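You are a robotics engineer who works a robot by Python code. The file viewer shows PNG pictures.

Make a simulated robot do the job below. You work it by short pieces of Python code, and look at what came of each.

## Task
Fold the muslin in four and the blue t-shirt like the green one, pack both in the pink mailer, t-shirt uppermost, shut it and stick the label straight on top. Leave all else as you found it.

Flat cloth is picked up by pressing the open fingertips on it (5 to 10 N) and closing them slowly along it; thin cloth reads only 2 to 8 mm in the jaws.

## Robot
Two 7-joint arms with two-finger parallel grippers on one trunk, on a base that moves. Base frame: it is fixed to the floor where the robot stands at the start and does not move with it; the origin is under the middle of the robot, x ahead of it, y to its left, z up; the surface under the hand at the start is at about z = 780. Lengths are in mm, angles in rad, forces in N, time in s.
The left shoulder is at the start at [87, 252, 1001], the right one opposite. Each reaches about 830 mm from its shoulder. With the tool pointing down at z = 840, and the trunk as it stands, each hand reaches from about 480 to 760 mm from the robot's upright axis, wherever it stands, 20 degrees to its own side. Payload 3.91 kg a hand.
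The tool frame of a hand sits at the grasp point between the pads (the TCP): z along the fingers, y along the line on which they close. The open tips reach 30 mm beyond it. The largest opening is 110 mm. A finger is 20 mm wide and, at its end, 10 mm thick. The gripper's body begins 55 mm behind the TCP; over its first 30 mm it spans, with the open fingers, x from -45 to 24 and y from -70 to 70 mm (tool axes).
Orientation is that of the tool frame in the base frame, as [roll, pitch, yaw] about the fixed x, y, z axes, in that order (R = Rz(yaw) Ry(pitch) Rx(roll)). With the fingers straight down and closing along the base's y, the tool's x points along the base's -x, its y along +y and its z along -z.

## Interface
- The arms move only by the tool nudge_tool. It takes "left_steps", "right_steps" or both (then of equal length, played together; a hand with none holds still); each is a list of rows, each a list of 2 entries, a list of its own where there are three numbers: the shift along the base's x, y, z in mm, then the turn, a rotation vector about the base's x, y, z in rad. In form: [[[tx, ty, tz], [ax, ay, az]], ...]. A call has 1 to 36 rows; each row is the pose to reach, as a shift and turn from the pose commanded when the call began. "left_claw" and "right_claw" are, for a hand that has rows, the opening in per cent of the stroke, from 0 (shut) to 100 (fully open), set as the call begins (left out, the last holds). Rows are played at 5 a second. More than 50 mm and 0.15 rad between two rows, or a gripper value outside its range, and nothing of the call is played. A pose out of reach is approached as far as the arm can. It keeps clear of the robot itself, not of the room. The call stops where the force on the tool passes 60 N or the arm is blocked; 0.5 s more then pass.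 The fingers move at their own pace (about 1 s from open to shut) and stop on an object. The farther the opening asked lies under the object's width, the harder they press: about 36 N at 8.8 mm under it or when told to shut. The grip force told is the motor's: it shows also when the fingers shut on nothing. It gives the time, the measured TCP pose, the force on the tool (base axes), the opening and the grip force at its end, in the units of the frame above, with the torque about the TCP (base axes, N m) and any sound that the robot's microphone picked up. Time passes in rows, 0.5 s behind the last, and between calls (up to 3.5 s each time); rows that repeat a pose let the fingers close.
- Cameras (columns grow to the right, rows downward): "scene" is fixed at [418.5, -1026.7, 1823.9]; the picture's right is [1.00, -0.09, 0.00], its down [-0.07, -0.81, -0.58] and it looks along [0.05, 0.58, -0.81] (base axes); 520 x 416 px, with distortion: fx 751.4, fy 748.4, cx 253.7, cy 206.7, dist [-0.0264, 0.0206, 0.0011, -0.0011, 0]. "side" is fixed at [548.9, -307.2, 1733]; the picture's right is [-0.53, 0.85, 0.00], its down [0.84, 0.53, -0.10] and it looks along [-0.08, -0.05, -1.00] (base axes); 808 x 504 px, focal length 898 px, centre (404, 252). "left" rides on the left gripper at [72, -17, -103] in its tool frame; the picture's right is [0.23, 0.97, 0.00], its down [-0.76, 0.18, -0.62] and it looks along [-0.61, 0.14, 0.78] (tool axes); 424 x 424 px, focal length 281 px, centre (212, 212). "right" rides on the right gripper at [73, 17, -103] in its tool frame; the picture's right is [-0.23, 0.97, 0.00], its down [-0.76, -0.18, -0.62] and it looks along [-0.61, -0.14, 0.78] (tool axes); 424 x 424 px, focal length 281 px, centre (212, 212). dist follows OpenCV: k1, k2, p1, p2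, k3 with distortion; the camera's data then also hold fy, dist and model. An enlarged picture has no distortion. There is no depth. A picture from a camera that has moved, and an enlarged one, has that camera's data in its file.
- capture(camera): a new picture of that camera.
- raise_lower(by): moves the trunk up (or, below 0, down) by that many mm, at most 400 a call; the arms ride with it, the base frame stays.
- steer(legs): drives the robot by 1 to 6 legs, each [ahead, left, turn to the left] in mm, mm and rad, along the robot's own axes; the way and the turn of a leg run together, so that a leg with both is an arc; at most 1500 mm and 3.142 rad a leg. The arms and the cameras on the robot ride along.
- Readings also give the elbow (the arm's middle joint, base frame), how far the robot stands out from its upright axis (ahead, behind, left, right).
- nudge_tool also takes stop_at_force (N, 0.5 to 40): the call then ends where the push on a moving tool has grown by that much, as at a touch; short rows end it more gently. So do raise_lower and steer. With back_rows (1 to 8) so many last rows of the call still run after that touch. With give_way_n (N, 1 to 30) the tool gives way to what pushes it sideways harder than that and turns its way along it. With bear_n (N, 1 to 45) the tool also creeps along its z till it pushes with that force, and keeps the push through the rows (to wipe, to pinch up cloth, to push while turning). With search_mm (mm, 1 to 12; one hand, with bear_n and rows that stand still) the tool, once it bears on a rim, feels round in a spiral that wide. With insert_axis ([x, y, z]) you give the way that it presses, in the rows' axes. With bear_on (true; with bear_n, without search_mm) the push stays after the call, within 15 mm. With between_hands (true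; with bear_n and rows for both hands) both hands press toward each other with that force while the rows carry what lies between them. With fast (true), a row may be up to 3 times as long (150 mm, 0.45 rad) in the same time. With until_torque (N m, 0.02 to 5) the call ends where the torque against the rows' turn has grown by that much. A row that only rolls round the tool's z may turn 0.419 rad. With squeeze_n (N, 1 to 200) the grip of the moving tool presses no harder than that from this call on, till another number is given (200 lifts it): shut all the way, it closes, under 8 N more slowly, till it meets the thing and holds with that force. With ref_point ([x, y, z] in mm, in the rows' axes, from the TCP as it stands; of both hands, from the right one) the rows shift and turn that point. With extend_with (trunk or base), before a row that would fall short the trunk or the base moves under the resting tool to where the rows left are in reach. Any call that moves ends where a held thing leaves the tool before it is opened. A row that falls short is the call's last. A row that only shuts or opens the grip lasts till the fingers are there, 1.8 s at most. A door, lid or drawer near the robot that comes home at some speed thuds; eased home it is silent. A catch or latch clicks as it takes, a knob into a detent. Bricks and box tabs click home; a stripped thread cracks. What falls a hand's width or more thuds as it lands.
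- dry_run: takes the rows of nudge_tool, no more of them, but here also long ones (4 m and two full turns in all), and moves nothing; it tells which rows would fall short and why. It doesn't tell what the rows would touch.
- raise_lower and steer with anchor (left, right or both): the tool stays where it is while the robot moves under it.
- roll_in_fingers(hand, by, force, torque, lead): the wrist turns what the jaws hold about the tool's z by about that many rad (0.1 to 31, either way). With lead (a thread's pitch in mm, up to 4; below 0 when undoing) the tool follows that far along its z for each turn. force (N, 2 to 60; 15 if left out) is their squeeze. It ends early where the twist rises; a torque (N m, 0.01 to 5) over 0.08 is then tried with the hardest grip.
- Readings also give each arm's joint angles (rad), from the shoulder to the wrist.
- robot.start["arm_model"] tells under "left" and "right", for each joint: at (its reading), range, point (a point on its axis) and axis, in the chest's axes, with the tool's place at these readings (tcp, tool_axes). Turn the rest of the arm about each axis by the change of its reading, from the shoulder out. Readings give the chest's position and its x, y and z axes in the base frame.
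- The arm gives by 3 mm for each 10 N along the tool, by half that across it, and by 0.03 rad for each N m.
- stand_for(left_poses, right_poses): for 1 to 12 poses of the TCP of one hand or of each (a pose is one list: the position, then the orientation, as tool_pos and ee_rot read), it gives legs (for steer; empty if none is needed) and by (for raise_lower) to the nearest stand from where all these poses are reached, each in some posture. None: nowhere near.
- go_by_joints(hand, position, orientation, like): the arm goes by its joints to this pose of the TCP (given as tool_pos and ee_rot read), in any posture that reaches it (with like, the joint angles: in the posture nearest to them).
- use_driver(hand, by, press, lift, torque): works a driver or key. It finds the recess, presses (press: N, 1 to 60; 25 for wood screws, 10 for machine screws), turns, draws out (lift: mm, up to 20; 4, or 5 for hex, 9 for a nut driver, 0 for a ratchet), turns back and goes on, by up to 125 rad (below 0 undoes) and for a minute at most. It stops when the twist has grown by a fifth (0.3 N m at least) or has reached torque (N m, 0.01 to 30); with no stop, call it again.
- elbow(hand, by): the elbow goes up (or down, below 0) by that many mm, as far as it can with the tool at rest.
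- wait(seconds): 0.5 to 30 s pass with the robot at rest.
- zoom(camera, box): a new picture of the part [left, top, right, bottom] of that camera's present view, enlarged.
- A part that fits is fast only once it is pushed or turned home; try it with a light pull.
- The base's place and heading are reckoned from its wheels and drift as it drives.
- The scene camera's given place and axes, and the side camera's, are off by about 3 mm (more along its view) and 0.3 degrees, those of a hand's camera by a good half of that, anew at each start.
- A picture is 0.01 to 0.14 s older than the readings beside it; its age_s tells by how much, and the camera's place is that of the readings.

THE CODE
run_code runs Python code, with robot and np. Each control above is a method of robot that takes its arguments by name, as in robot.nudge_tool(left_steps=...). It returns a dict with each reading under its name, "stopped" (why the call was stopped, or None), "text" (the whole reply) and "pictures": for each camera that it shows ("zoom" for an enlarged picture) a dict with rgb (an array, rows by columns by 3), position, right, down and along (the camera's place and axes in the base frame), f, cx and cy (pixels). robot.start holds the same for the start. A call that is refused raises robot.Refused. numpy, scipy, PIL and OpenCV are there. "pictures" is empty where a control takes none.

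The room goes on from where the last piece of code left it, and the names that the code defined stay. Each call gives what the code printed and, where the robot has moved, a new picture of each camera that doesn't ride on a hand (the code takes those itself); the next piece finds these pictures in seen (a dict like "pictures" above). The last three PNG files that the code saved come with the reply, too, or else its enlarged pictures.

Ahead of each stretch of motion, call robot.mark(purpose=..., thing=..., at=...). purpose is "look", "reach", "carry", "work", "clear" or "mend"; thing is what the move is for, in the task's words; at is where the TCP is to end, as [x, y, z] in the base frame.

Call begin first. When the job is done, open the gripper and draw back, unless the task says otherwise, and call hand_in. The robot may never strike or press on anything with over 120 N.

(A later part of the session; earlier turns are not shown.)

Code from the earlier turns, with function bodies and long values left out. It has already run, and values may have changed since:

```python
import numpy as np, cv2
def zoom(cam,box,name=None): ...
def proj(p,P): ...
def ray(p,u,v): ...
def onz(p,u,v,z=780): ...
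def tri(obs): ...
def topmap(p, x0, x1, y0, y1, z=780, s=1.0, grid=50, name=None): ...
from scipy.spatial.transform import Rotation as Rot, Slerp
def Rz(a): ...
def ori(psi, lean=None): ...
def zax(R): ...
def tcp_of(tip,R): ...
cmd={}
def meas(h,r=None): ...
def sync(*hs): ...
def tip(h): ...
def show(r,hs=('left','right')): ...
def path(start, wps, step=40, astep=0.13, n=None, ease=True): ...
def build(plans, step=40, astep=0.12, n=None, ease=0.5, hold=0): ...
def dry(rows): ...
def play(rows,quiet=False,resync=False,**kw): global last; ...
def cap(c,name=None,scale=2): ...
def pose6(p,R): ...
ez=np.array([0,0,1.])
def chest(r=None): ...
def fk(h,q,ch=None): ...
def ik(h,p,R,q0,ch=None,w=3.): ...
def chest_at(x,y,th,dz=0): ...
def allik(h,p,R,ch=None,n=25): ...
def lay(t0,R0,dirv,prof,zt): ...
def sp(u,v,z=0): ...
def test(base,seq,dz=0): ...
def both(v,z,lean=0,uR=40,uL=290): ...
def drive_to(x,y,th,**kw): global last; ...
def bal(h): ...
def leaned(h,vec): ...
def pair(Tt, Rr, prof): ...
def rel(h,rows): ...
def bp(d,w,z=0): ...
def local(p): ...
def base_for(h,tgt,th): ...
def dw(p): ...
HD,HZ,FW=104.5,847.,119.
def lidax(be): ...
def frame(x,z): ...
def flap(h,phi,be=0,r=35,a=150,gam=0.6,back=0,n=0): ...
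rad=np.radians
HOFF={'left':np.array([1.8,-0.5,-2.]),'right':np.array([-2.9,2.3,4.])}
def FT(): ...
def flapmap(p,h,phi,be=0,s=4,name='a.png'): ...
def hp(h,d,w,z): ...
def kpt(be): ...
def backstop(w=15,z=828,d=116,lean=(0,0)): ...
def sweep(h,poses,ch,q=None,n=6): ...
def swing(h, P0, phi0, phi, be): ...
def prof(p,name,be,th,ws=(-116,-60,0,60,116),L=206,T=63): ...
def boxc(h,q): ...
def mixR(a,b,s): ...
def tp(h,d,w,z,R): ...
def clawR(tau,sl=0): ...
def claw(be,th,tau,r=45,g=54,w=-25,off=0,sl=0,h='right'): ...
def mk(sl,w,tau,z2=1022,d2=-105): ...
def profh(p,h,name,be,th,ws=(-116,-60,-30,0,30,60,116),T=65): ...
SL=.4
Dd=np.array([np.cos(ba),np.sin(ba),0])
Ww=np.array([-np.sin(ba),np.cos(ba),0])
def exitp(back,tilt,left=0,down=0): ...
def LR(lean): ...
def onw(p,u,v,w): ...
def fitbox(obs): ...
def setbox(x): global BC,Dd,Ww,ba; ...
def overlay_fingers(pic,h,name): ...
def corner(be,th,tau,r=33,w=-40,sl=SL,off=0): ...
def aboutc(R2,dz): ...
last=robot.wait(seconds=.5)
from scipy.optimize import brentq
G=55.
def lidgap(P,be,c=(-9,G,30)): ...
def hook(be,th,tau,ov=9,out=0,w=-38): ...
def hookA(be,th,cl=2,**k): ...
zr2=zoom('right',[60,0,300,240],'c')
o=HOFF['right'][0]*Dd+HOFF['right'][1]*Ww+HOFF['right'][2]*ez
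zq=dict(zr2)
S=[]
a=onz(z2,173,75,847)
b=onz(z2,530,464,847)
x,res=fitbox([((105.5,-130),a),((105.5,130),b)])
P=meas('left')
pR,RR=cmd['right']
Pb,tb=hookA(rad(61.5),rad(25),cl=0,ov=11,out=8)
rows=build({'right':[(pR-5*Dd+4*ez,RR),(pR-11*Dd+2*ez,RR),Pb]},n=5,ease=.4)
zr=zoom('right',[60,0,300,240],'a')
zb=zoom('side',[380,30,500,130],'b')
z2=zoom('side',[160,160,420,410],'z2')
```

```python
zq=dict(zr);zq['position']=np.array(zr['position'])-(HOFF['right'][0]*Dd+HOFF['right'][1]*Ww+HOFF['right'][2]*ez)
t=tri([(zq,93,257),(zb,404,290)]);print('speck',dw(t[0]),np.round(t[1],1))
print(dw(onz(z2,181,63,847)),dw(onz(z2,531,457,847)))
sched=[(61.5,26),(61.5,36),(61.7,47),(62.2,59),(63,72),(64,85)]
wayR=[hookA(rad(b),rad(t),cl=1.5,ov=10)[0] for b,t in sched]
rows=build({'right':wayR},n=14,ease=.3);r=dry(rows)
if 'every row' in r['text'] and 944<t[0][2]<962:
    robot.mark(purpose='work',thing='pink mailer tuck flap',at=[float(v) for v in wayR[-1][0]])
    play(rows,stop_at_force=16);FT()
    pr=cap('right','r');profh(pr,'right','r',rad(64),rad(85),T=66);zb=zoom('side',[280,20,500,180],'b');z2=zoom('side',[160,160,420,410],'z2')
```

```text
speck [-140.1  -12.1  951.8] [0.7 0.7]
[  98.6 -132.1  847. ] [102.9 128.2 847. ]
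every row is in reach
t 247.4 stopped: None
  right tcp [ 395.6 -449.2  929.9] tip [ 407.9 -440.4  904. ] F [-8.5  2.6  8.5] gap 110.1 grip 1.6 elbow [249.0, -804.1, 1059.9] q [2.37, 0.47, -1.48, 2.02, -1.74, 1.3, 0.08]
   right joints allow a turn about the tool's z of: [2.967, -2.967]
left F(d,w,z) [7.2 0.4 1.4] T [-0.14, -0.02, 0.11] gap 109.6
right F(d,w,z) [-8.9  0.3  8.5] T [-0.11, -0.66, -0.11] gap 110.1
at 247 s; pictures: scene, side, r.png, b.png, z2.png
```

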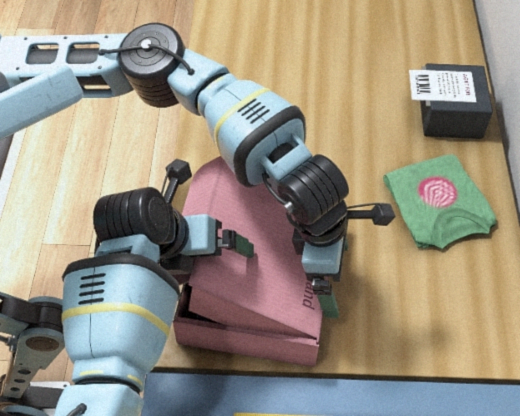

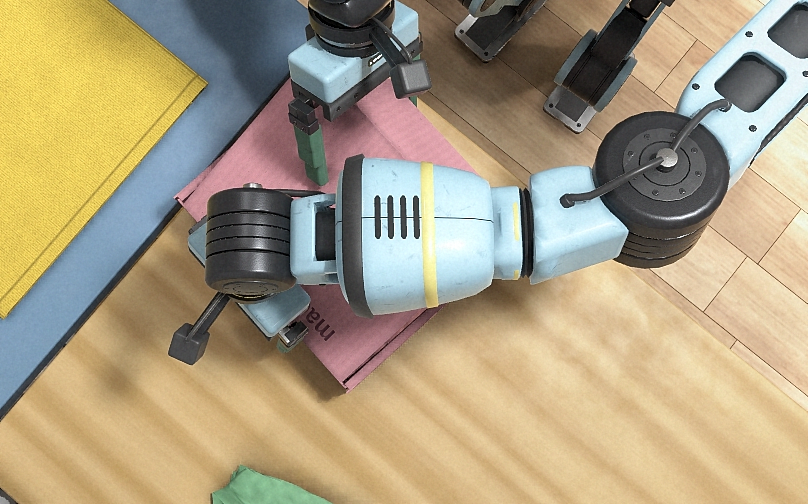

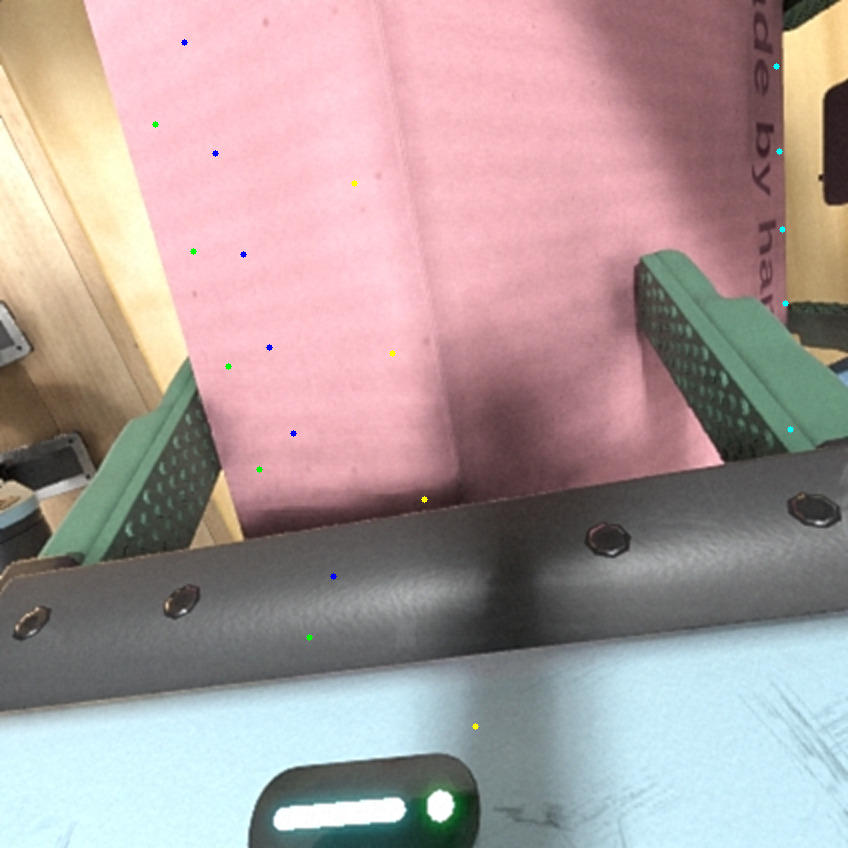

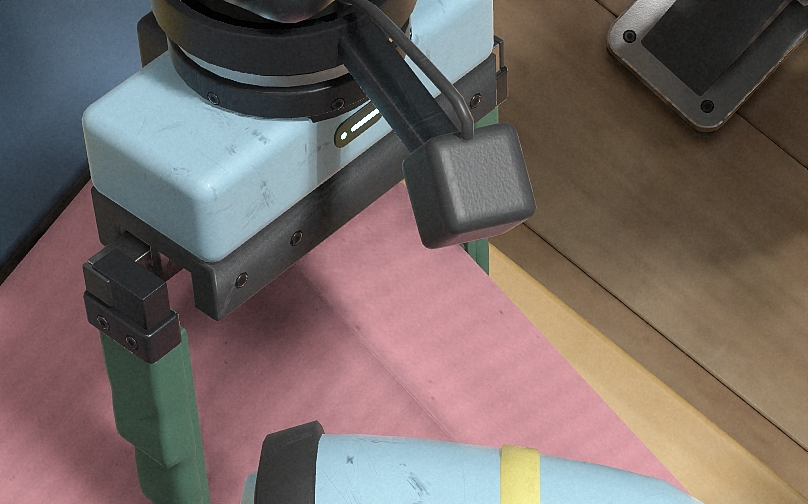

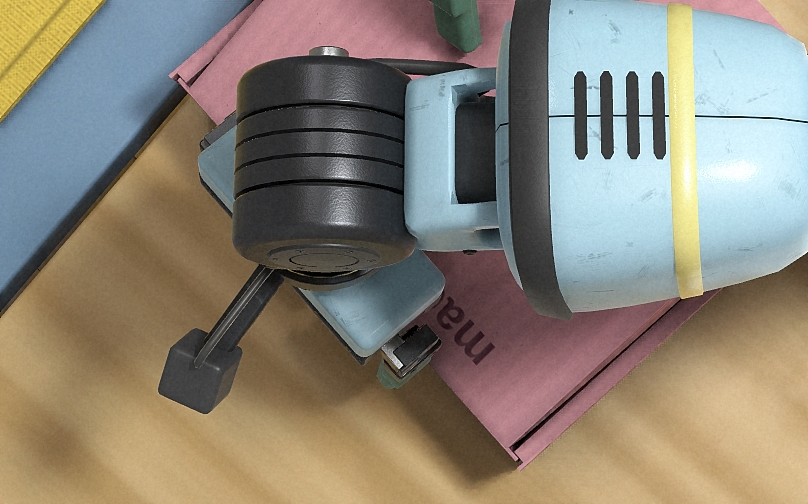

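```python
z1=zoom('scene',[155,240,335,384],'z1');z3=zoom('scene',[160,140,260,220],'z3');zr=zoom('right',[20,0,300,280],'a')
a=onz(z2,168,76,847);b=onz(z2,520,470,847);print(dw(a),dw(b))
P=meas('right')
for c in([-10,-G,30],[10,-G,30],[-10,G,30]): print(c,boxc('right',P[0]+P[1].apply(c)))
print(np.degrees(np.arctan2(zax(P[1])@Dd,-zax(P[1])[2])))
```

```text
[ 107.6 -131.6  847. ] [111.  129.1 847. ]
[-10, -55.0, 30] [-113.   -43.2  870. ]
[10, -55.0, 30] [-115.9  -24.8  877.2]
[-10, 55.0, 30] [-10.1 -42.5 908.8]
20.491418899879356
at 247 s; pictures: z1.png, z3.png, a.png
```

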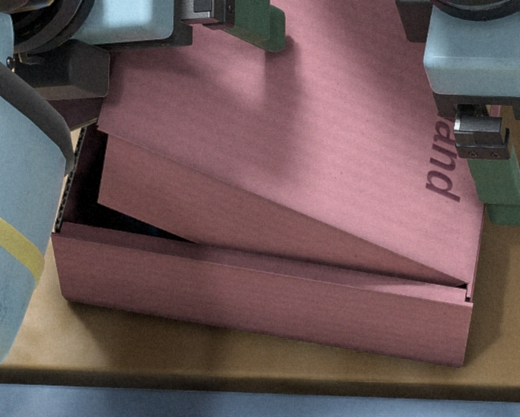

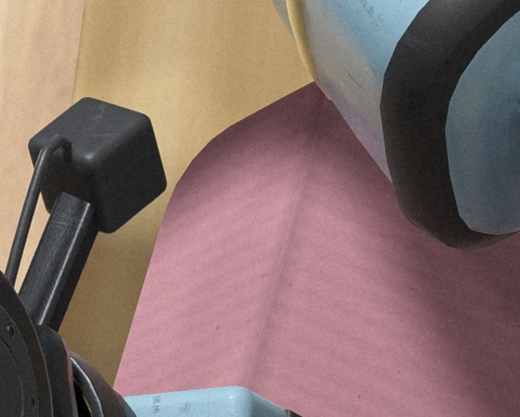

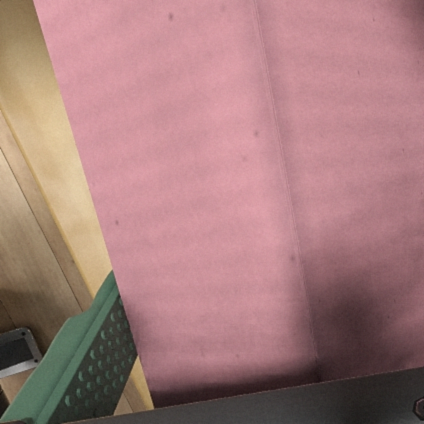

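```python
x,res=fitbox([((105.5,-130),a),((105.5,130),b),((-105.5,-130),onz(z1,52,234,847)),((105.5,-130),onz(z1,473,305,847))]);print(x.round(4).tolist(),res);setbox(x)
def ray2(pic,u,v,h=None):
    o=dw(pic['position'])-(np.array(HOFF[h]) if h else 0);d=ray(pic,u,v);return o,np.array([d@Dd,d@Ww,d[2]])
def oncirc(pic,u,v,c,r,h=None,far=False):
    o,d=ray2(pic,u,v,h);o2=o[[0,2]]-c;d2=d[[0,2]];A=d2@d2;B=o2@d2;D=B*B-A*(o2@o2-r*r)
    ts=[(-B+s*np.sqrt(max(D,0)))/A for s in(-1,1)];return [o+t*d for t in ts]
H2=np.array([HD,HZ])
print('K hand',oncirc(zr,280,150,H2,207.5,'right'),oncirc(zr,312,330,H2,207.5,'right'))
print('K scene right end',onw(z1,98,128,-119.5))
P=meas('right');M=P[1].as_matrix();pad=P[0]-G*M[:,1]
for u,v in((75,140),(125,310)):
    o=np.array(zr['position']);d=ray(zr,u,v);t=(pad-o)@M[:,1]/(d@M[:,1]);print('edge on pad plane',boxc('right',o+t*d),'tool z',((o+t*d-P[0])@M[:,2]).round(1))
for c in([-10,-G,30],[-10,-G-10,30],[-10,G,30]): print(c,boxc('right',P[0]+P[1].apply(c)))
S=tri([(z3,217,326),(zb,490,420)]) if 0 else None
print('left end',onw(z3,318,82,116),onw(z3,230,128,114))
```

```text
[484.5267, -424.155, -0.272] [ 0.2  0.7  0.4 -0.2  0.2 -0.6 -0.9  0.1]
K hand [array([-78. ,  -6.9, 945.8]), array([ -1.8,  29.1, 668.8])] [array([-78.2, -48.2, 945.3]), array([  -3.5, -132. ,  669.8])]
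K scene right end [ -77.6 -119.5  945.1]
edge on pad plane [-125.6   12.6  891.2] tool z 31.7
edge on pad plane [-125.5  -40.8  893.9] tool z 8.4
[-10, -55.0, 30] [-116.4  -45.5  870. ]
[-10, -65.0, 30] [-125.8  -45.7  866.5]
[-10, 55.0, 30] [-13.5 -43.4 908.8]
left end [-83.  116.  934.5] [-110.5  114.   909.2]
at 247 s; pictures: none, as the robot has not moved
```

```python
WC=-46
def atB(d,z,tau): R=clawR(tau,SL);return (hp('right',d,WC,z)-R.apply([-9,-G,30]),R)
def atBA(d,z,be,cl):
    tau=brentq(lambda t:lidgap(atB(d,z,t),be)-cl,-.6,.8);return atB(d,z,tau),tau
def face(be,th,r=46,cl=3,tmin=None):
    ga=be+th;T=np.array([-np.sin(ga),np.cos(ga)]);N=np.array([np.cos(ga),np.sin(ga)]);C=kpt(be)+r*T+1.0*N
    P,t=atBA(C[0],C[1],be,cl);return P,t,C
b0=rad(61.7)
re=[hookA(b0,rad(63),cl=0,ov=22,w=-42)[0],hookA(b0,rad(50),cl=2,ov=22,w=-42,out=2)[0],atBA(-147,914,b0,2)[0],atBA(-147,934,b0,1)[0],atBA(-127,935,b0,0)[0]]
fs=[(62,52,1),(62.5,65,3),(63.3,80,4),(64.5,93,4),(66,104,4)]
push=[face(rad(b),rad(t),cl=c)[0] for b,t,c in fs]
for P in re+push: print(boxc('right',P[0]+P[1].apply([-9,-G,30])),'tau %.0f'%np.degrees(np.arctan2(zax(P[1])@Dd,-zax(P[1])[2])))
rows=build({'right':re},step=12,astep=.07,ease=.5);print(len(rows['right']));r=dry(build({'right':re+push},step=12,astep=.07,ease=.5))
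if 'every row' in r['text']:
    robot.mark(purpose='reach',thing='pink mailer tuck flap',at=[float(v) for v in re[-1][0]])
    play(rows);FT()
    pr=cap('right','r');profh(pr,'right','r',b0,rad(50),T=66);z1=zoom('scene',[155,240,335,384],'z1');z2=zoom('side',[160,160,420,410],'z2')
```

```text
[-125.9  -41.7  885.7] tau 16
[-135.9  -41.7  898.3] tau 13
[-147.  -46.  914.] tau 7
[-147.  -46.  934.] tau -4
[-127.  -46.  935.] tau -10
[-120.3  -46.   926.1] tau -8
[-115.8  -46.   915.1] tau -3
[-108.3  -46.   903.5] tau 1
[-100.4  -46.   893.8] tau 2
[-93.1 -46.  885.9] tau 3
9
every row is in reach
t 249.7 stopped: None
  right tcp [ 405.1 -454.9  984.8] tip [ 408.3 -443.1  957.4] F [ 1.1 -2.  33.3] gap 110.2 grip 2.5 elbow [252.8, -793.0, 1067.9] q [2.38, 0.43, -1.34, 1.71, -1.31, 1.43, -0.1]
   right joints allow a turn about the tool's z of: [3.491, -2.967]
left F(d,w,z) [0.2 0.2 0.1] T [-0.01, 0.03, -0.01] gap 109.6
right F(d,w,z) [ 1.6 -1.6 33.3] T [-1.21, -4.68, -0.2] gap 110.2
at 250 s; pictures: scene, side, r.png, z1.png, z2.png
```

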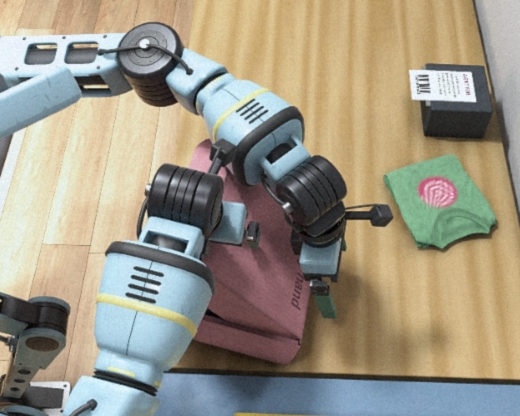

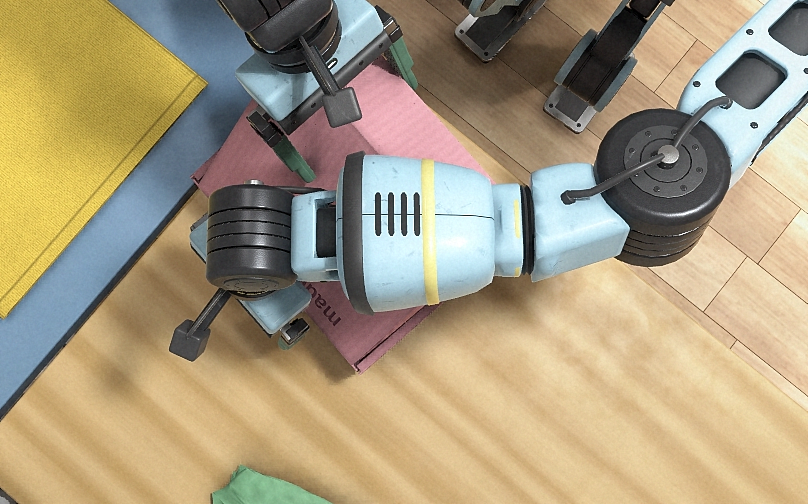

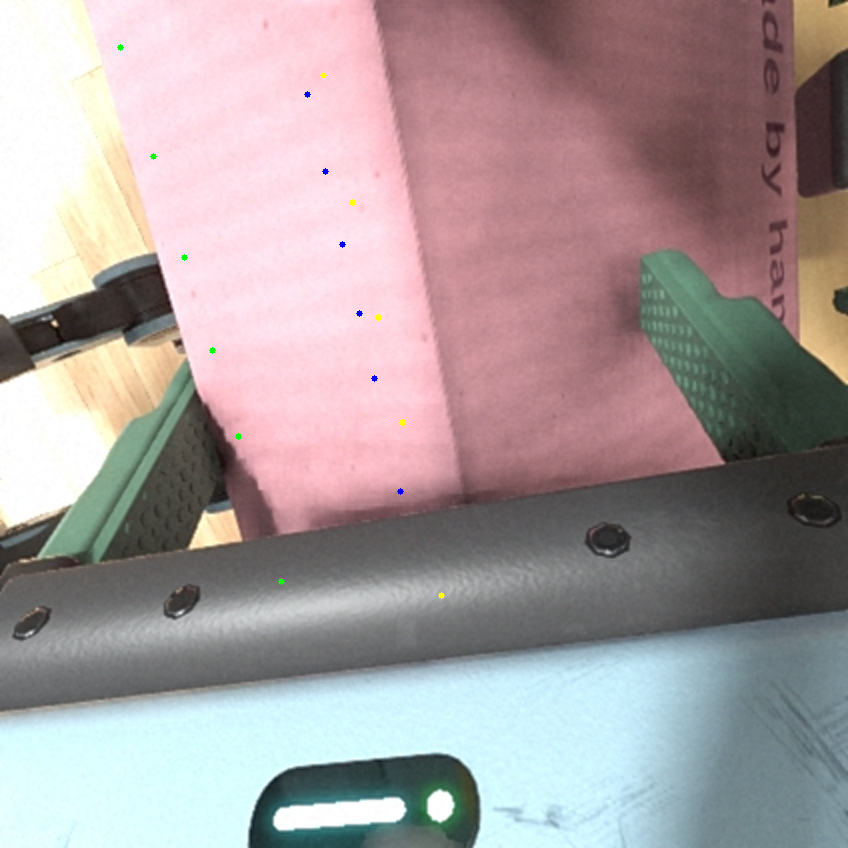

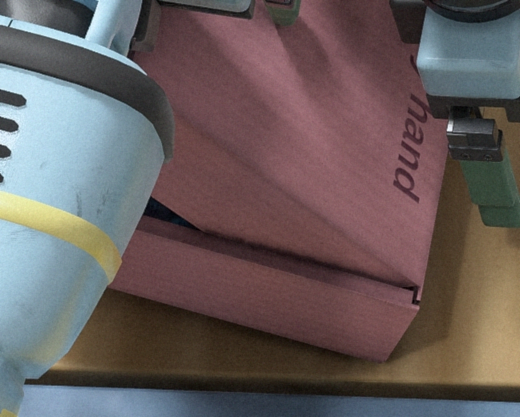

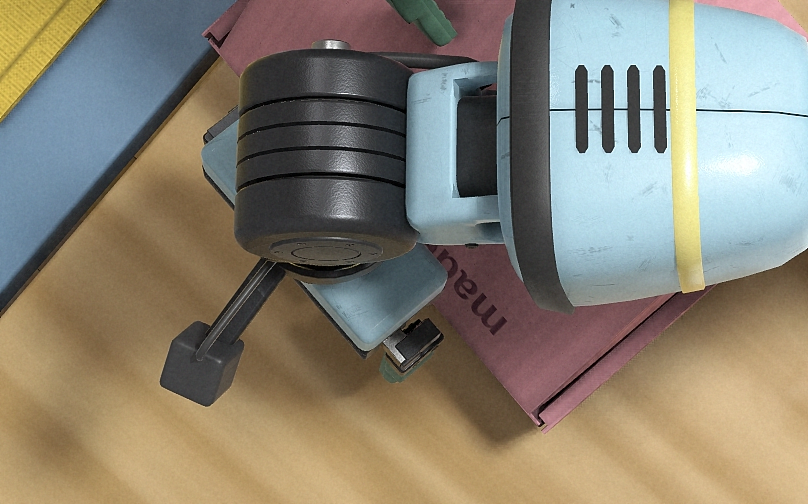

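```python
tR=tri([(z1,421,306),(z2,203,34)]);print('rear top right',dw(tR[0]),tR[1])
tL=onz(z2,545,432,tR[0][2]);print('rear top left',dw(tL))
bR=onz(z1,387,361,780);print('rear bottom right',dw(bR))
for u,v in((125,229),(110,290),(250,328)): print(onw(z1,u,v,dw(bR)[1]))
P=meas('right');print('meas tau',np.degrees(np.arctan2(zax(P[1])@Dd,-zax(P[1])[2])),'cmd-meas',cmd['right'][0]-P[0],(cmd['right'][1]*P[1].inv()).as_rotvec(),re[-1][0]-P[0],(re[-1][1]*P[1].inv()).as_rotvec())
for c in([-10,-G,30],[-10,G,30]): print(c,boxc('right',P[0]+P[1].apply(c)))
print(last['text'])
pl=cap('left','l');zs=zoom('scene',[140,130,360,380],'z')
```

```text
rear top right [  80.1 -135.   846.7] [1.2613643117912945, 1.2613643117911035]
rear top left [ 83.9 124.6 846.7]
rear bottom right [  67.4 -136.9  780. ]
[ -64.7 -136.9  881.1]
[ -77.  -136.9  809.2]
[  -4.3 -136.9  791.9]
meas tau -0.10464706719203473 cmd-meas [0. 0. 0.] [0. 0. 0.] [ -1.7   1.1 -18.1] [0.  0.2 0. ]
[-10, -55.0, 30] [-120.4  -46.9  942.4]
[-10, 55.0, 30] [-10.4 -46.8 942.3]
time_s: 249.7
left_tool_pos: [585.7, -457.5, 858.2]
left_ee_rot: [3.133, -0.23, -0.278]
left_ft_force: [0.2, 0.1, 0.1]
left_ft_torque: [-0.01, 0.03, -0.01]
left_finger_gap: 109.6
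left_grip_force: 0.0
left_joint angles: [2.377, 0.024, -1.815, 0.906, -1.421, 1.321, 0.723]
left_elbow: [350.9, -205.9, 1055.0]
right_tool_pos: [405.1, -454.9, 984.8]
right_ee_rot: [-3.14, -0.421, 1.299]
right_ft_force: [1.1, -2.0, 33.3]
right_ft_torque: [-1.21, -4.68, -0.2]
right_finger_gap: 110.2
right_grip_force: 2.5
right_joint angles: [2.384, 0.429, -1.344, 1.709, -1.306, 1.428, -0.096]
right_elbow: [252.8, -793.0, 1067.9]
right joints allow a turn about the tool's z of: [3.491, -2.967]
trunk travel left (down, up): [-261.0, 253.0]
robot x, y, heading: [-92.5, -381.7, -0.131]
stands out: [750.0, 320.0, 310.0, 430.0]
chest position: [-23.1, -390.2, 1012.9]
chest axes: [[0.807, -0.1049, -0.5812], [0.1291, 0.9916, 0.0002], [0.5763, -0.0752, 0.8138]]
at 250 s; pictures: l.png, z.png
```

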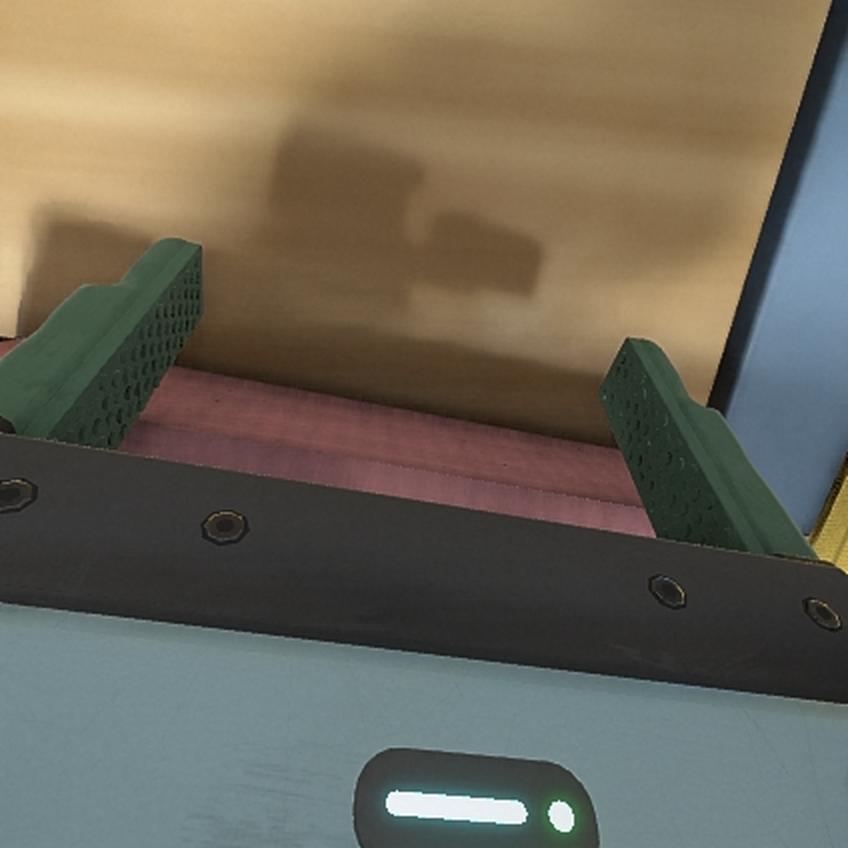

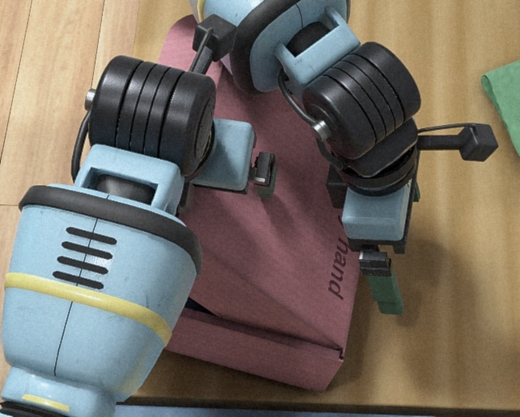

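```python
cmd['right']=re[-1]
def rotabout(P,c,ang):   # positive = lid closing sense
    dR=Rot.from_rotvec(-Ww*ang);return (c+dR.apply(P[0]-c),dR*P[1])
Pm=meas('right');edge=hp('right',67.4,0,780)
Wb=rotabout(Pm,edge,rad(11.5));hg=hp('right',66.5,0,847)
Wc=rotabout(Wb,hg,rad(4.5));Wc=(Wc[0]+17*Dd+7*Ww,Wc[1])
Wd=rotabout(Wb,hg,rad(9));Wd=(Wd[0]+36*Dd+14*Ww,Wd[1])
Wh=rotabout(Pm,edge,rad(4))
for P in(Pm,Wb,Wc,Wd): print(boxc('right',P[0]+P[1].apply([-10,-G,30])),boxc('right',P[0]+P[1].apply([-10,G,30])),'tau %.1f'%np.degrees(np.arctan2(zax(P[1])@Dd,-zax(P[1])[2])))
rows=build({'right':[Pm,Wh,Wb,Wc,Wd]},step=12,astep=.06,ease=.5);print(len(rows['right']));r=dry(rows)
```

```text
[-120.4  -46.9  942.4] [-10.4 -46.8 942.3] tau -0.1
[-149.   -46.9  901.7] [-41.2 -46.8 923.5] tau 11.4
[-135.6  -39.9  884.6] [-29.9 -39.8 914.8] tau 15.9
[-118.9  -32.9  867.3] [-15.8 -32.8 905.7] tau 20.4
11
every row is in reach
at 250 s; pictures: scene, side
```

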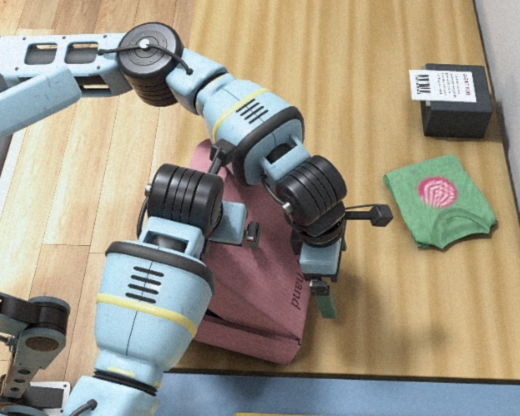

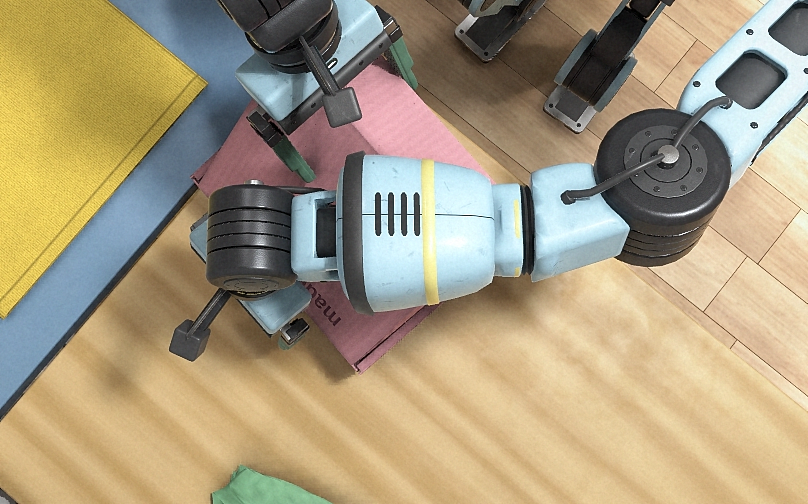

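```python
Wd=(Wd[0]+2*ez,Wd[1]);Wc=(Wc[0]+1*ez,Wc[1])
robot.mark(purpose='mend',thing='pink mailer',at=[float(v) for v in Wd[0]])
play(build({'right':[Pm,Wh,Wb]},step=10,astep=.06,ease=.5));FT();print('cmd-meas',cmd['right'][0]-meas('right')[0],Wb[0]-meas('right')[0])
if np.linalg.norm(last['right_ft_force'])<8 and np.linalg.norm(Wb[0]-meas('right')[0])<4:
    play(build({'right':[Wc,Wd]},step=9,astep=.05,ease=.6),stop_at_force=15);FT()
z1=zoom('scene',[145,240,335,392],'z1');z2=zoom('side',[160,160,420,410],'z2');zr=zoom('right',[20,0,300,280],'a')
```

```text
t 251.6 stopped: None
  right tcp [ 371.7 -445.4  953.8] tip [ 380.7 -435.3  927. ] F [ 0.8 -0.6  3.9] gap 110.1 grip 1.0 elbow [245.0, -805.9, 1072.0] q [2.4, 0.48, -1.42, 2.0, -1.56, 1.32, 0.1]
   right joints allow a turn about the tool's z of: [2.967, -2.967]
left F(d,w,z) [0.2 0.6 0.4] T [-0.05, 0.06, -0.03] gap 109.6
right F(d,w,z) [ 0.9 -0.4  3.9] T [-0.11, -0.49, -0.14] gap 110.1
cmd-meas [-1.3  0.2  0.6] [-1.3  0.2  0.6]
t 253.7 stopped: None
  right tcp [ 394.4 -438.1  928.6] tip [ 407.1 -429.2  903. ] F [-6.6 -1.1  4.7] gap 110.1 grip 1.5 elbow [252.0, -796.1, 1063.9] q [2.38, 0.44, -1.49, 2.02, -1.77, 1.28, 0.13]
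   right joints allow a turn about the tool's z of: [2.967, -3.142]
left F(d,w,z) [3.7 1.9 0.9] T [-0.1, 0.0, -0.15] gap 109.8
right F(d,w,z) [-6.1 -2.8  4.7] T [-0.11, -0.32, -0.08] gap 110.1
at 254 s; pictures: scene, side, z1.png, z2.png, a.png
```

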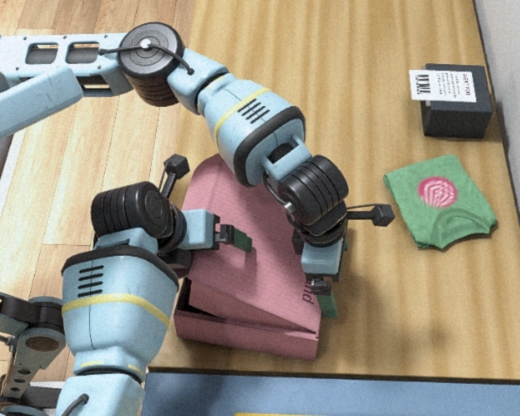

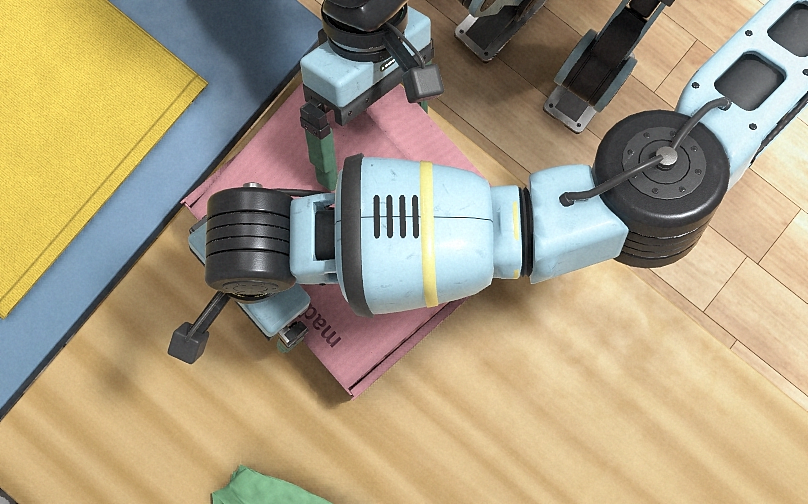

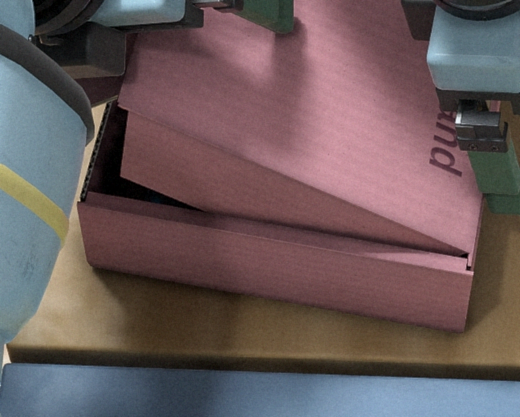

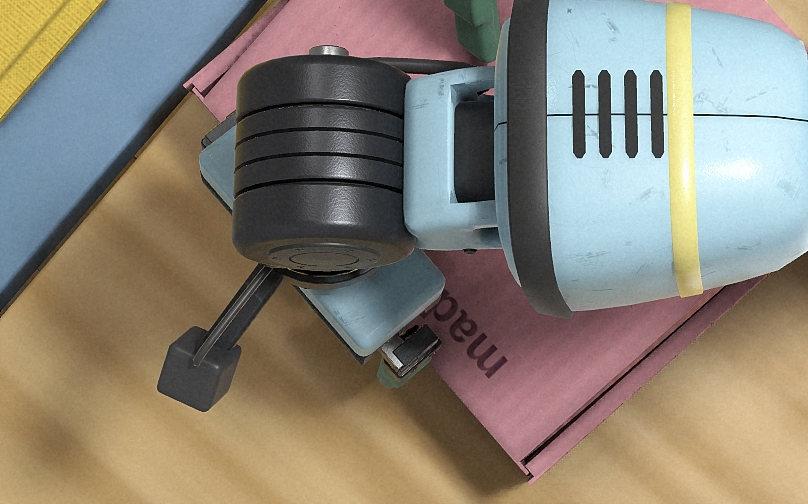

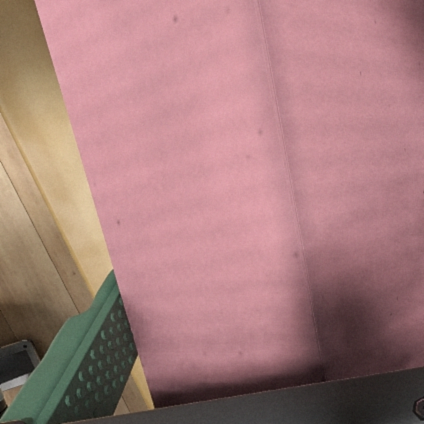

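```python
def state(z1,z2,pix):
    x,res=fitbox([((105.5,-130),onz(z2,*pix[0],847)),((105.5,130),onz(z2,*pix[1],847)),((-105.5,-130),onz(z1,*pix[2],847)),((105.5,-130),onz(z1,*pix[3],847))]);print(x.round(4).tolist(),res);setbox(x)
state(z1,z2,[(183,85),(531,483),(78,205),(474,273)])
Kh=oncirc(zr,284,150,H2,207.5,'right')[0];Kh2=oncirc(zr,317,330,H2,207.5,'right')[0];print('K',Kh,Kh2,'scene',onw(z1,119,104,-119.5))
K2=Kh2[[0,2]];print('beta',np.degrees(np.arctan2(HD-K2[0],K2[1]-HZ)))
P=meas('right');M=P[1].as_matrix();pad=P[0]-G*M[:,1]
for u,v in((112,262),(125,310),(137,355)):
    o=np.array(zr['position']);d=ray(zr,u,v);t=(pad-o)@M[:,1]/(d@M[:,1]);q=boxc('right',o+t*d)
    print('on pad',q,'tool',((o+t*d-P[0])@M).round(1),'len %.1f'%np.linalg.norm(q[[0,2]]-K2),'on circle',oncirc(zr,u,v,K2,67,'right'))
for c in([-10,-G,30],[-10,-G-10,30],[-10,G,30]): print(c,boxc('right',P[0]+P[1].apply(c)))
print('cmd-meas',cmd['right'][0]-P[0],(cmd['right'][1]*P[1].inv()).as_rotvec().round(3).tolist())
print('speck',[ray2(zr,118,222,'right')])
```

```text
[486.0633, -415.0109, -0.2796] [ 0.8  0.5  0.3  0.  -0.  -0.3 -1.  -0.3]
K [-79.4  -6.6 943.1] [-79.6 -48.6 942.7] scene [ -78.6 -119.5  944.5]
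beta 62.538966400328704
on pad [-127.7  -23.8  890.7] tool [ 18.3 -55.   16.2] len 70.8 on circle [array([-113. ,  -21.1, 1000.8]), array([-127. ,  -23.7,  895.4])]
on pad [-128.   -39.7  891.9] tool [  4.3 -55.    8.7] len 70.1 on circle [array([-113.1,  -25.3, 1000.7]), array([-127.4,  -39.2,  895.7])]
on pad [-128.3  -55.1  893.2] tool [ -9.3 -55.    1.2] len 69.4 on circle [array([-113.2,  -29.4, 1000.6]), array([-127.9,  -54.4,  896.2])]
[-10, -55.0, 30] [-118.8  -44.1  868.4]
[-10, -65.0, 30] [-128.1  -44.2  864.8]
[-10, 55.0, 30] [-16.2 -42.9 908.1]
cmd-meas [1.9 0.2 0.4] [0.012, 0.01, 0.0]
speck [(array([-107.8,  -20.2, 1039.3]), array([-0.1,  0.1, -1. ]))]
at 254 s; pictures: none, as the robot has not moved
```

```python
cE=np.array([4.3,-G,8.7]);WE=-39.7;TW=68.5
def atE(d,z,tau,c=cE): R=clawR(tau,SL);return (hp('right',d,WE,z)-R.apply(c),R)
def Eof(be,th): return kpt(be)+TW*np.array([-np.sin(be+th),np.cos(be+th)])
print(Eof(rad(62.5),rad(73)))
wayR=[]
for b,t in[(62.4,77),(62.2,85),(62,94),(61.7,104)]:
    E=Eof(rad(b),rad(t));tau=brentq(lambda x:lidgap(atE(*E,x),rad(b))-0,-.5,.8);P=atE(*E,tau);wayR.append(P)
    print(b,t,E,'tau %.1f'%np.degrees(tau),boxc('right',P[0]+P[1].apply([-10,-G,30])),boxc('right',P[0]+P[1].apply([-10,-G-10,30])))
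rows=build({'right':wayR},n=8,ease=.4);r=dry(rows)
if 'every row' in r['text']:
    robot.mark(purpose='work',thing='pink mailer tuck flap',at=[float(v) for v in wayR[-1][0]])
    play(rows,stop_at_force=14);FT()
    z1=zoom('scene',[145,240,335,392],'z1');z2=zoom('side',[160,160,420,410],'z2');zr=zoom('right',[20,0,300,280],'a')
```

```text
[-126.7  893.5]
62.4 77 [-123.1  890.7] tau 22.3 [-113.5  -44.6  867.4] [-122.8  -44.6  863.6]
62.2 85 [-115.3  885.7] tau 23.1 [-105.4  -44.6  862.6] [-114.6  -44.6  858.6]
62 94 [-105.7  881.4] tau 23.0 [-95.9 -44.6 858.2] [-105.1  -44.6  854.3]
61.7 104 [-94.2 878.5] tau 21.5 [-85.  -44.6 855.1] [-94.3 -44.6 851.4]
every row is in reach
t 255.9 stopped: stopped in row 7 (right hand): the force on the tool changed by as much as was asked; the commanded pose now lies on the row's line, as far along as the tool got
  right tcp [ 410.3 -442.9  920.9] tip [ 424.4 -435.1  895.6] F [-2.2  0.   3.7] gap 110.1 grip 0.7 elbow [254.0, -794.0, 1061.1] q [2.37, 0.43, -1.52, 2.0, -1.84, 1.29, 0.12]
   right joints allow a turn about the tool's z of: [3.142, -3.142] | stopped in row 7 (right hand): the force on the tool changed by as much as was asked; the commanded pose now lies on the row's line, as far along as the tool got
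left F(d,w,z) [ 0.9 -0.2  0. ] T [-0.04, -0.01, 0.05] gap 109.8
right F(d,w,z) [-2.1 -0.6  3.7] T [-0.1, -0.47, -0.04] gap 110.1
at 256 s; pictures: scene, side, z1.png, z2.png, a.png
```

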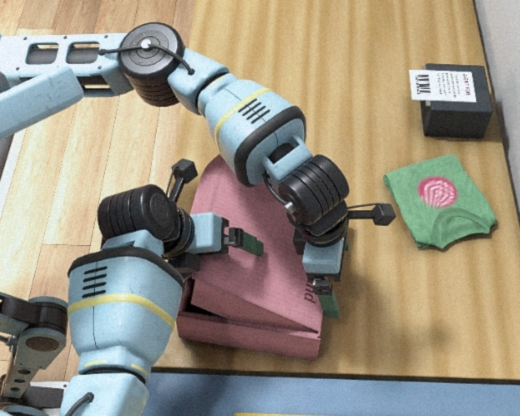

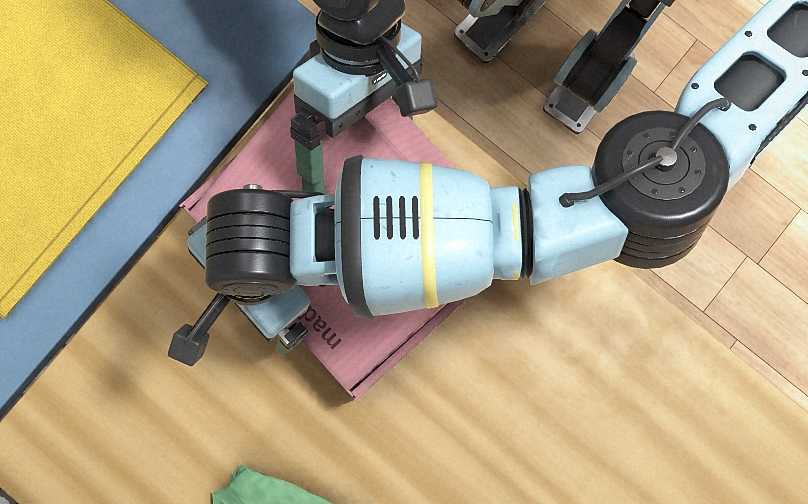

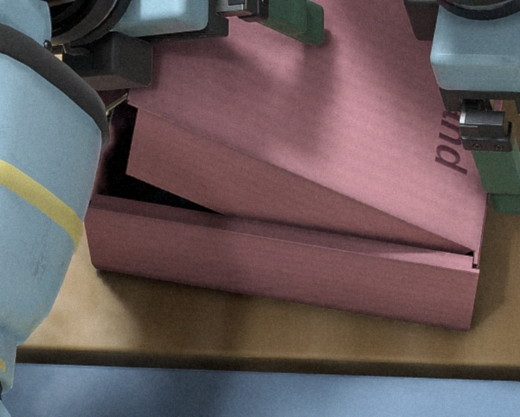

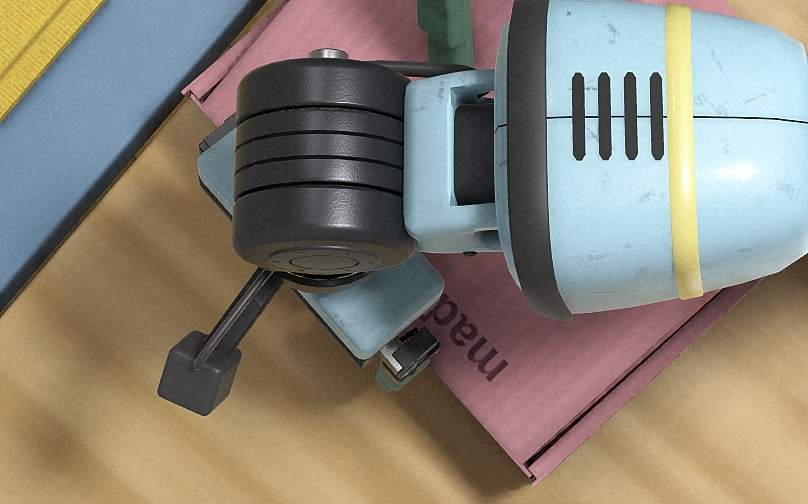

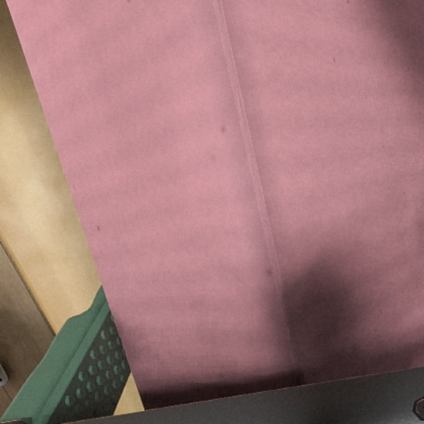

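```python
state(z1,z2,[(180,91),(535,486),(86,205),(479,270)])
def solve(zr,kp,ep):
    Ks=[oncirc(zr,u,v,H2,207.5,'right')[0] for u,v in kp];K2=Ks[-1][[0,2]];be=np.arctan2(HD-K2[0],K2[1]-HZ);print('K',Ks,'beta %.1f'%np.degrees(be))
    P=meas('right');M=P[1].as_matrix();pad=P[0]-G*M[:,1]
    for u,v in ep:
        o=np.array(zr['position']);d=ray(zr,u,v);t=(pad-o)@M[:,1]/(d@M[:,1]);q=boxc('right',o+t*d);vv=q[[0,2]]-K2
        print('on pad',q,'tool',((o+t*d-P[0])@M).round(1),'len %.1f'%np.linalg.norm(vv),'theta %.1f'%((np.degrees(np.arctan2(-vv[0],vv[1])-be))%360),'circ',oncirc(zr,u,v,K2,67.5,'right')[1])
    for c in([-10,-G,30],[-10,-G-10,30],[-10,G,30]): print(c,boxc('right',P[0]+P[1].apply(c)))
    print('A gap',lidgap(P,be),'tau %.1f'%np.degrees(np.arctan2(zax(P[1])@Dd,-zax(P[1])[2])))
solve(zr,[(249,150),(290,330)],[(103,287),(117,330),(130,372)])
print('scene K',onw(z1,129,102,-119.5),onw(z1,110,111,-116))
print([np.round(boxc('right',w[0]+w[1].apply([-10,-G,30])),1).tolist() for w in rows['right']])
zz=zoom('scene',[160,255,220,325],'z')
```

```text
[487.8714, -414.3958, -0.2689] [ 1.   1.5  0.8 -0.3 -1.4 -0.8 -0.4 -0.4]
K [array([-76.9,  -7.2, 947.8]), array([-76.9, -43. , 947.7])] beta 61.0
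on pad [-115.2  -30.2  889. ] tool [ 16.2 -55.    4.5] len 70.1 theta 86.0 circ [-114.8  -29.9  891.8]
on pad [-115.3  -44.1  889.3] tool [  3.5 -55.   -1.1] len 69.9 theta 85.7 circ [-115.   -43.6  892. ]
on pad [-115.7  -58.2  889.9] tool [ -9.3 -55.   -7.1] len 69.6 theta 85.2 circ [-115.4  -57.5  892.3]
[-10, -55.0, 30] [-101.4  -44.8  858.4]
[-10, -65.0, 30] [-110.5  -44.8  854.3]
[-10, 55.0, 30] [ -1.2 -45.3 903.9]
A gap -2.826756679630698 tau 24.5
scene K [ -76.2 -119.5  947.6] [ -88.  -116.   929.2]
[[-119.0, -43.1, 868.9], [-117.6, -43.7, 868.2], [-114.9, -44.5, 867.1], [-107.1, -44.5, 862.4], [-100.1, -44.6, 859.1], [-94.4, -44.6, 857.0], [-90.3, -44.7, 855.8], [-87.1, -44.7, 855.1]]
at 256 s; pictures: z.png
```

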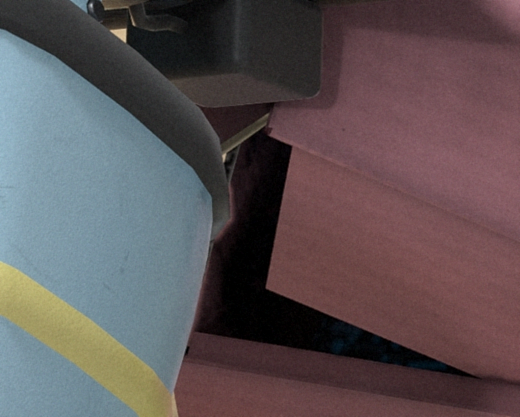

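```python
P=meas('right');M=P[1].as_matrix()
for w in(-119,-105,-90,-75,-60,-45): print(w,((hp('right',-77.5,w,948.5)-P[0])@M).round(1))
for x in(-24,-45):
    for y in(-40,-20,0,20): 
        q=P[0]+M@np.array([x,y,-55]);o=HOFF['right'][0]*Dd+HOFF['right'][1]*Ww+HOFF['right'][2]*ez
        print(x,y,boxc('right',q),proj(z1,q-o).round(0))
zz=zoom('scene',[160,215,270,303],'z')
```

```text
-119 [-51.3   4.2 -64.7]
-105 [-38.3   4.2 -59.4]
-90 [-24.4   4.1 -53.8]
-75 [-10.5   4.  -48.1]
-60 [  3.4   4.  -42.5]
-45 [ 17.2   3.9 -36.8]
-24 -40 [-118.2  -89.9  931.5] [[64. 56.]]
-24 -20 [-100.   -90.   939.7] [[97. 53.]]
-24 0 [-81.8 -90.  948. ] [[131.  50.]]
-24 20 [-63.6 -90.1 956.2] [[166.  47.]]
-45 -40 [-115.  -109.3  924.2] [[62. 97.]]
-45 -20 [ -96.8 -109.4  932.5] [[96. 94.]]
-45 0 [ -78.6 -109.5  940.7] [[130.  91.]]
-45 20 [ -60.4 -109.6  949. ] [[165.  89.]]
at 256 s; pictures: z.png
```

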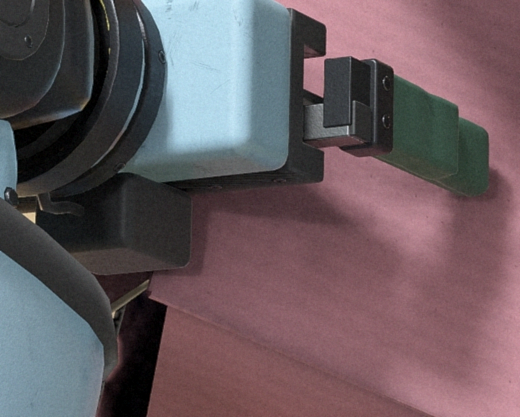

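```python
P=meas('right');b=boxc('right',P[0]+P[1].apply([-9,-G,30]));print(b);WC=b[1]
wayR=[atB(b[0]-3,b[2]+3.5,rad(26.5)),atB(b[0]-19,b[2]+20,rad(26.5)),atB(b[0]-30,b[2]+28,rad(25)),atB(b[0]-39,b[2]+50,rad(18)),atB(b[0]-39,b[2]+76,rad(8))]
rows=build({'right':wayR},step=10,astep=.06,ease=.5);print(len(rows['right']));r=dry(rows)
if 'every row' in r['text']:
    robot.mark(purpose='mend',thing='pink mailer tuck flap',at=[float(v) for v in wayR[-1][0]])
    play(rows,stop_at_force=10);FT()
    z1=zoom('scene',[145,240,335,392],'z1');z2=zoom('side',[160,160,420,410],'z2');zr=zoom('right',[20,0,300,280],'a')
```

```text
[-101.5  -43.9  858.8]
10
every row is in reach
t 259.6 stopped: None
  right tcp [ 385.4 -435.9  982.4] tip [ 391.6 -425.5  955. ] F [0.  0.1 0. ] gap 109.8 grip 0.0 elbow [255.1, -786.2, 1075.9] q [2.4, 0.4, -1.35, 1.84, -1.42, 1.41, 0.03]
   right joints allow a turn about the tool's z of: [2.967, -2.967]
left F(d,w,z) [-0.1  0.4  0.3] T [-0.05, 0.01, -0.02] gap 109.6
right F(d,w,z) [-0.   0.1  0. ] T [-0.01, 0.01, -0.02] gap 109.8
at 260 s; pictures: scene, side, z1.png, z2.png, a.png
```

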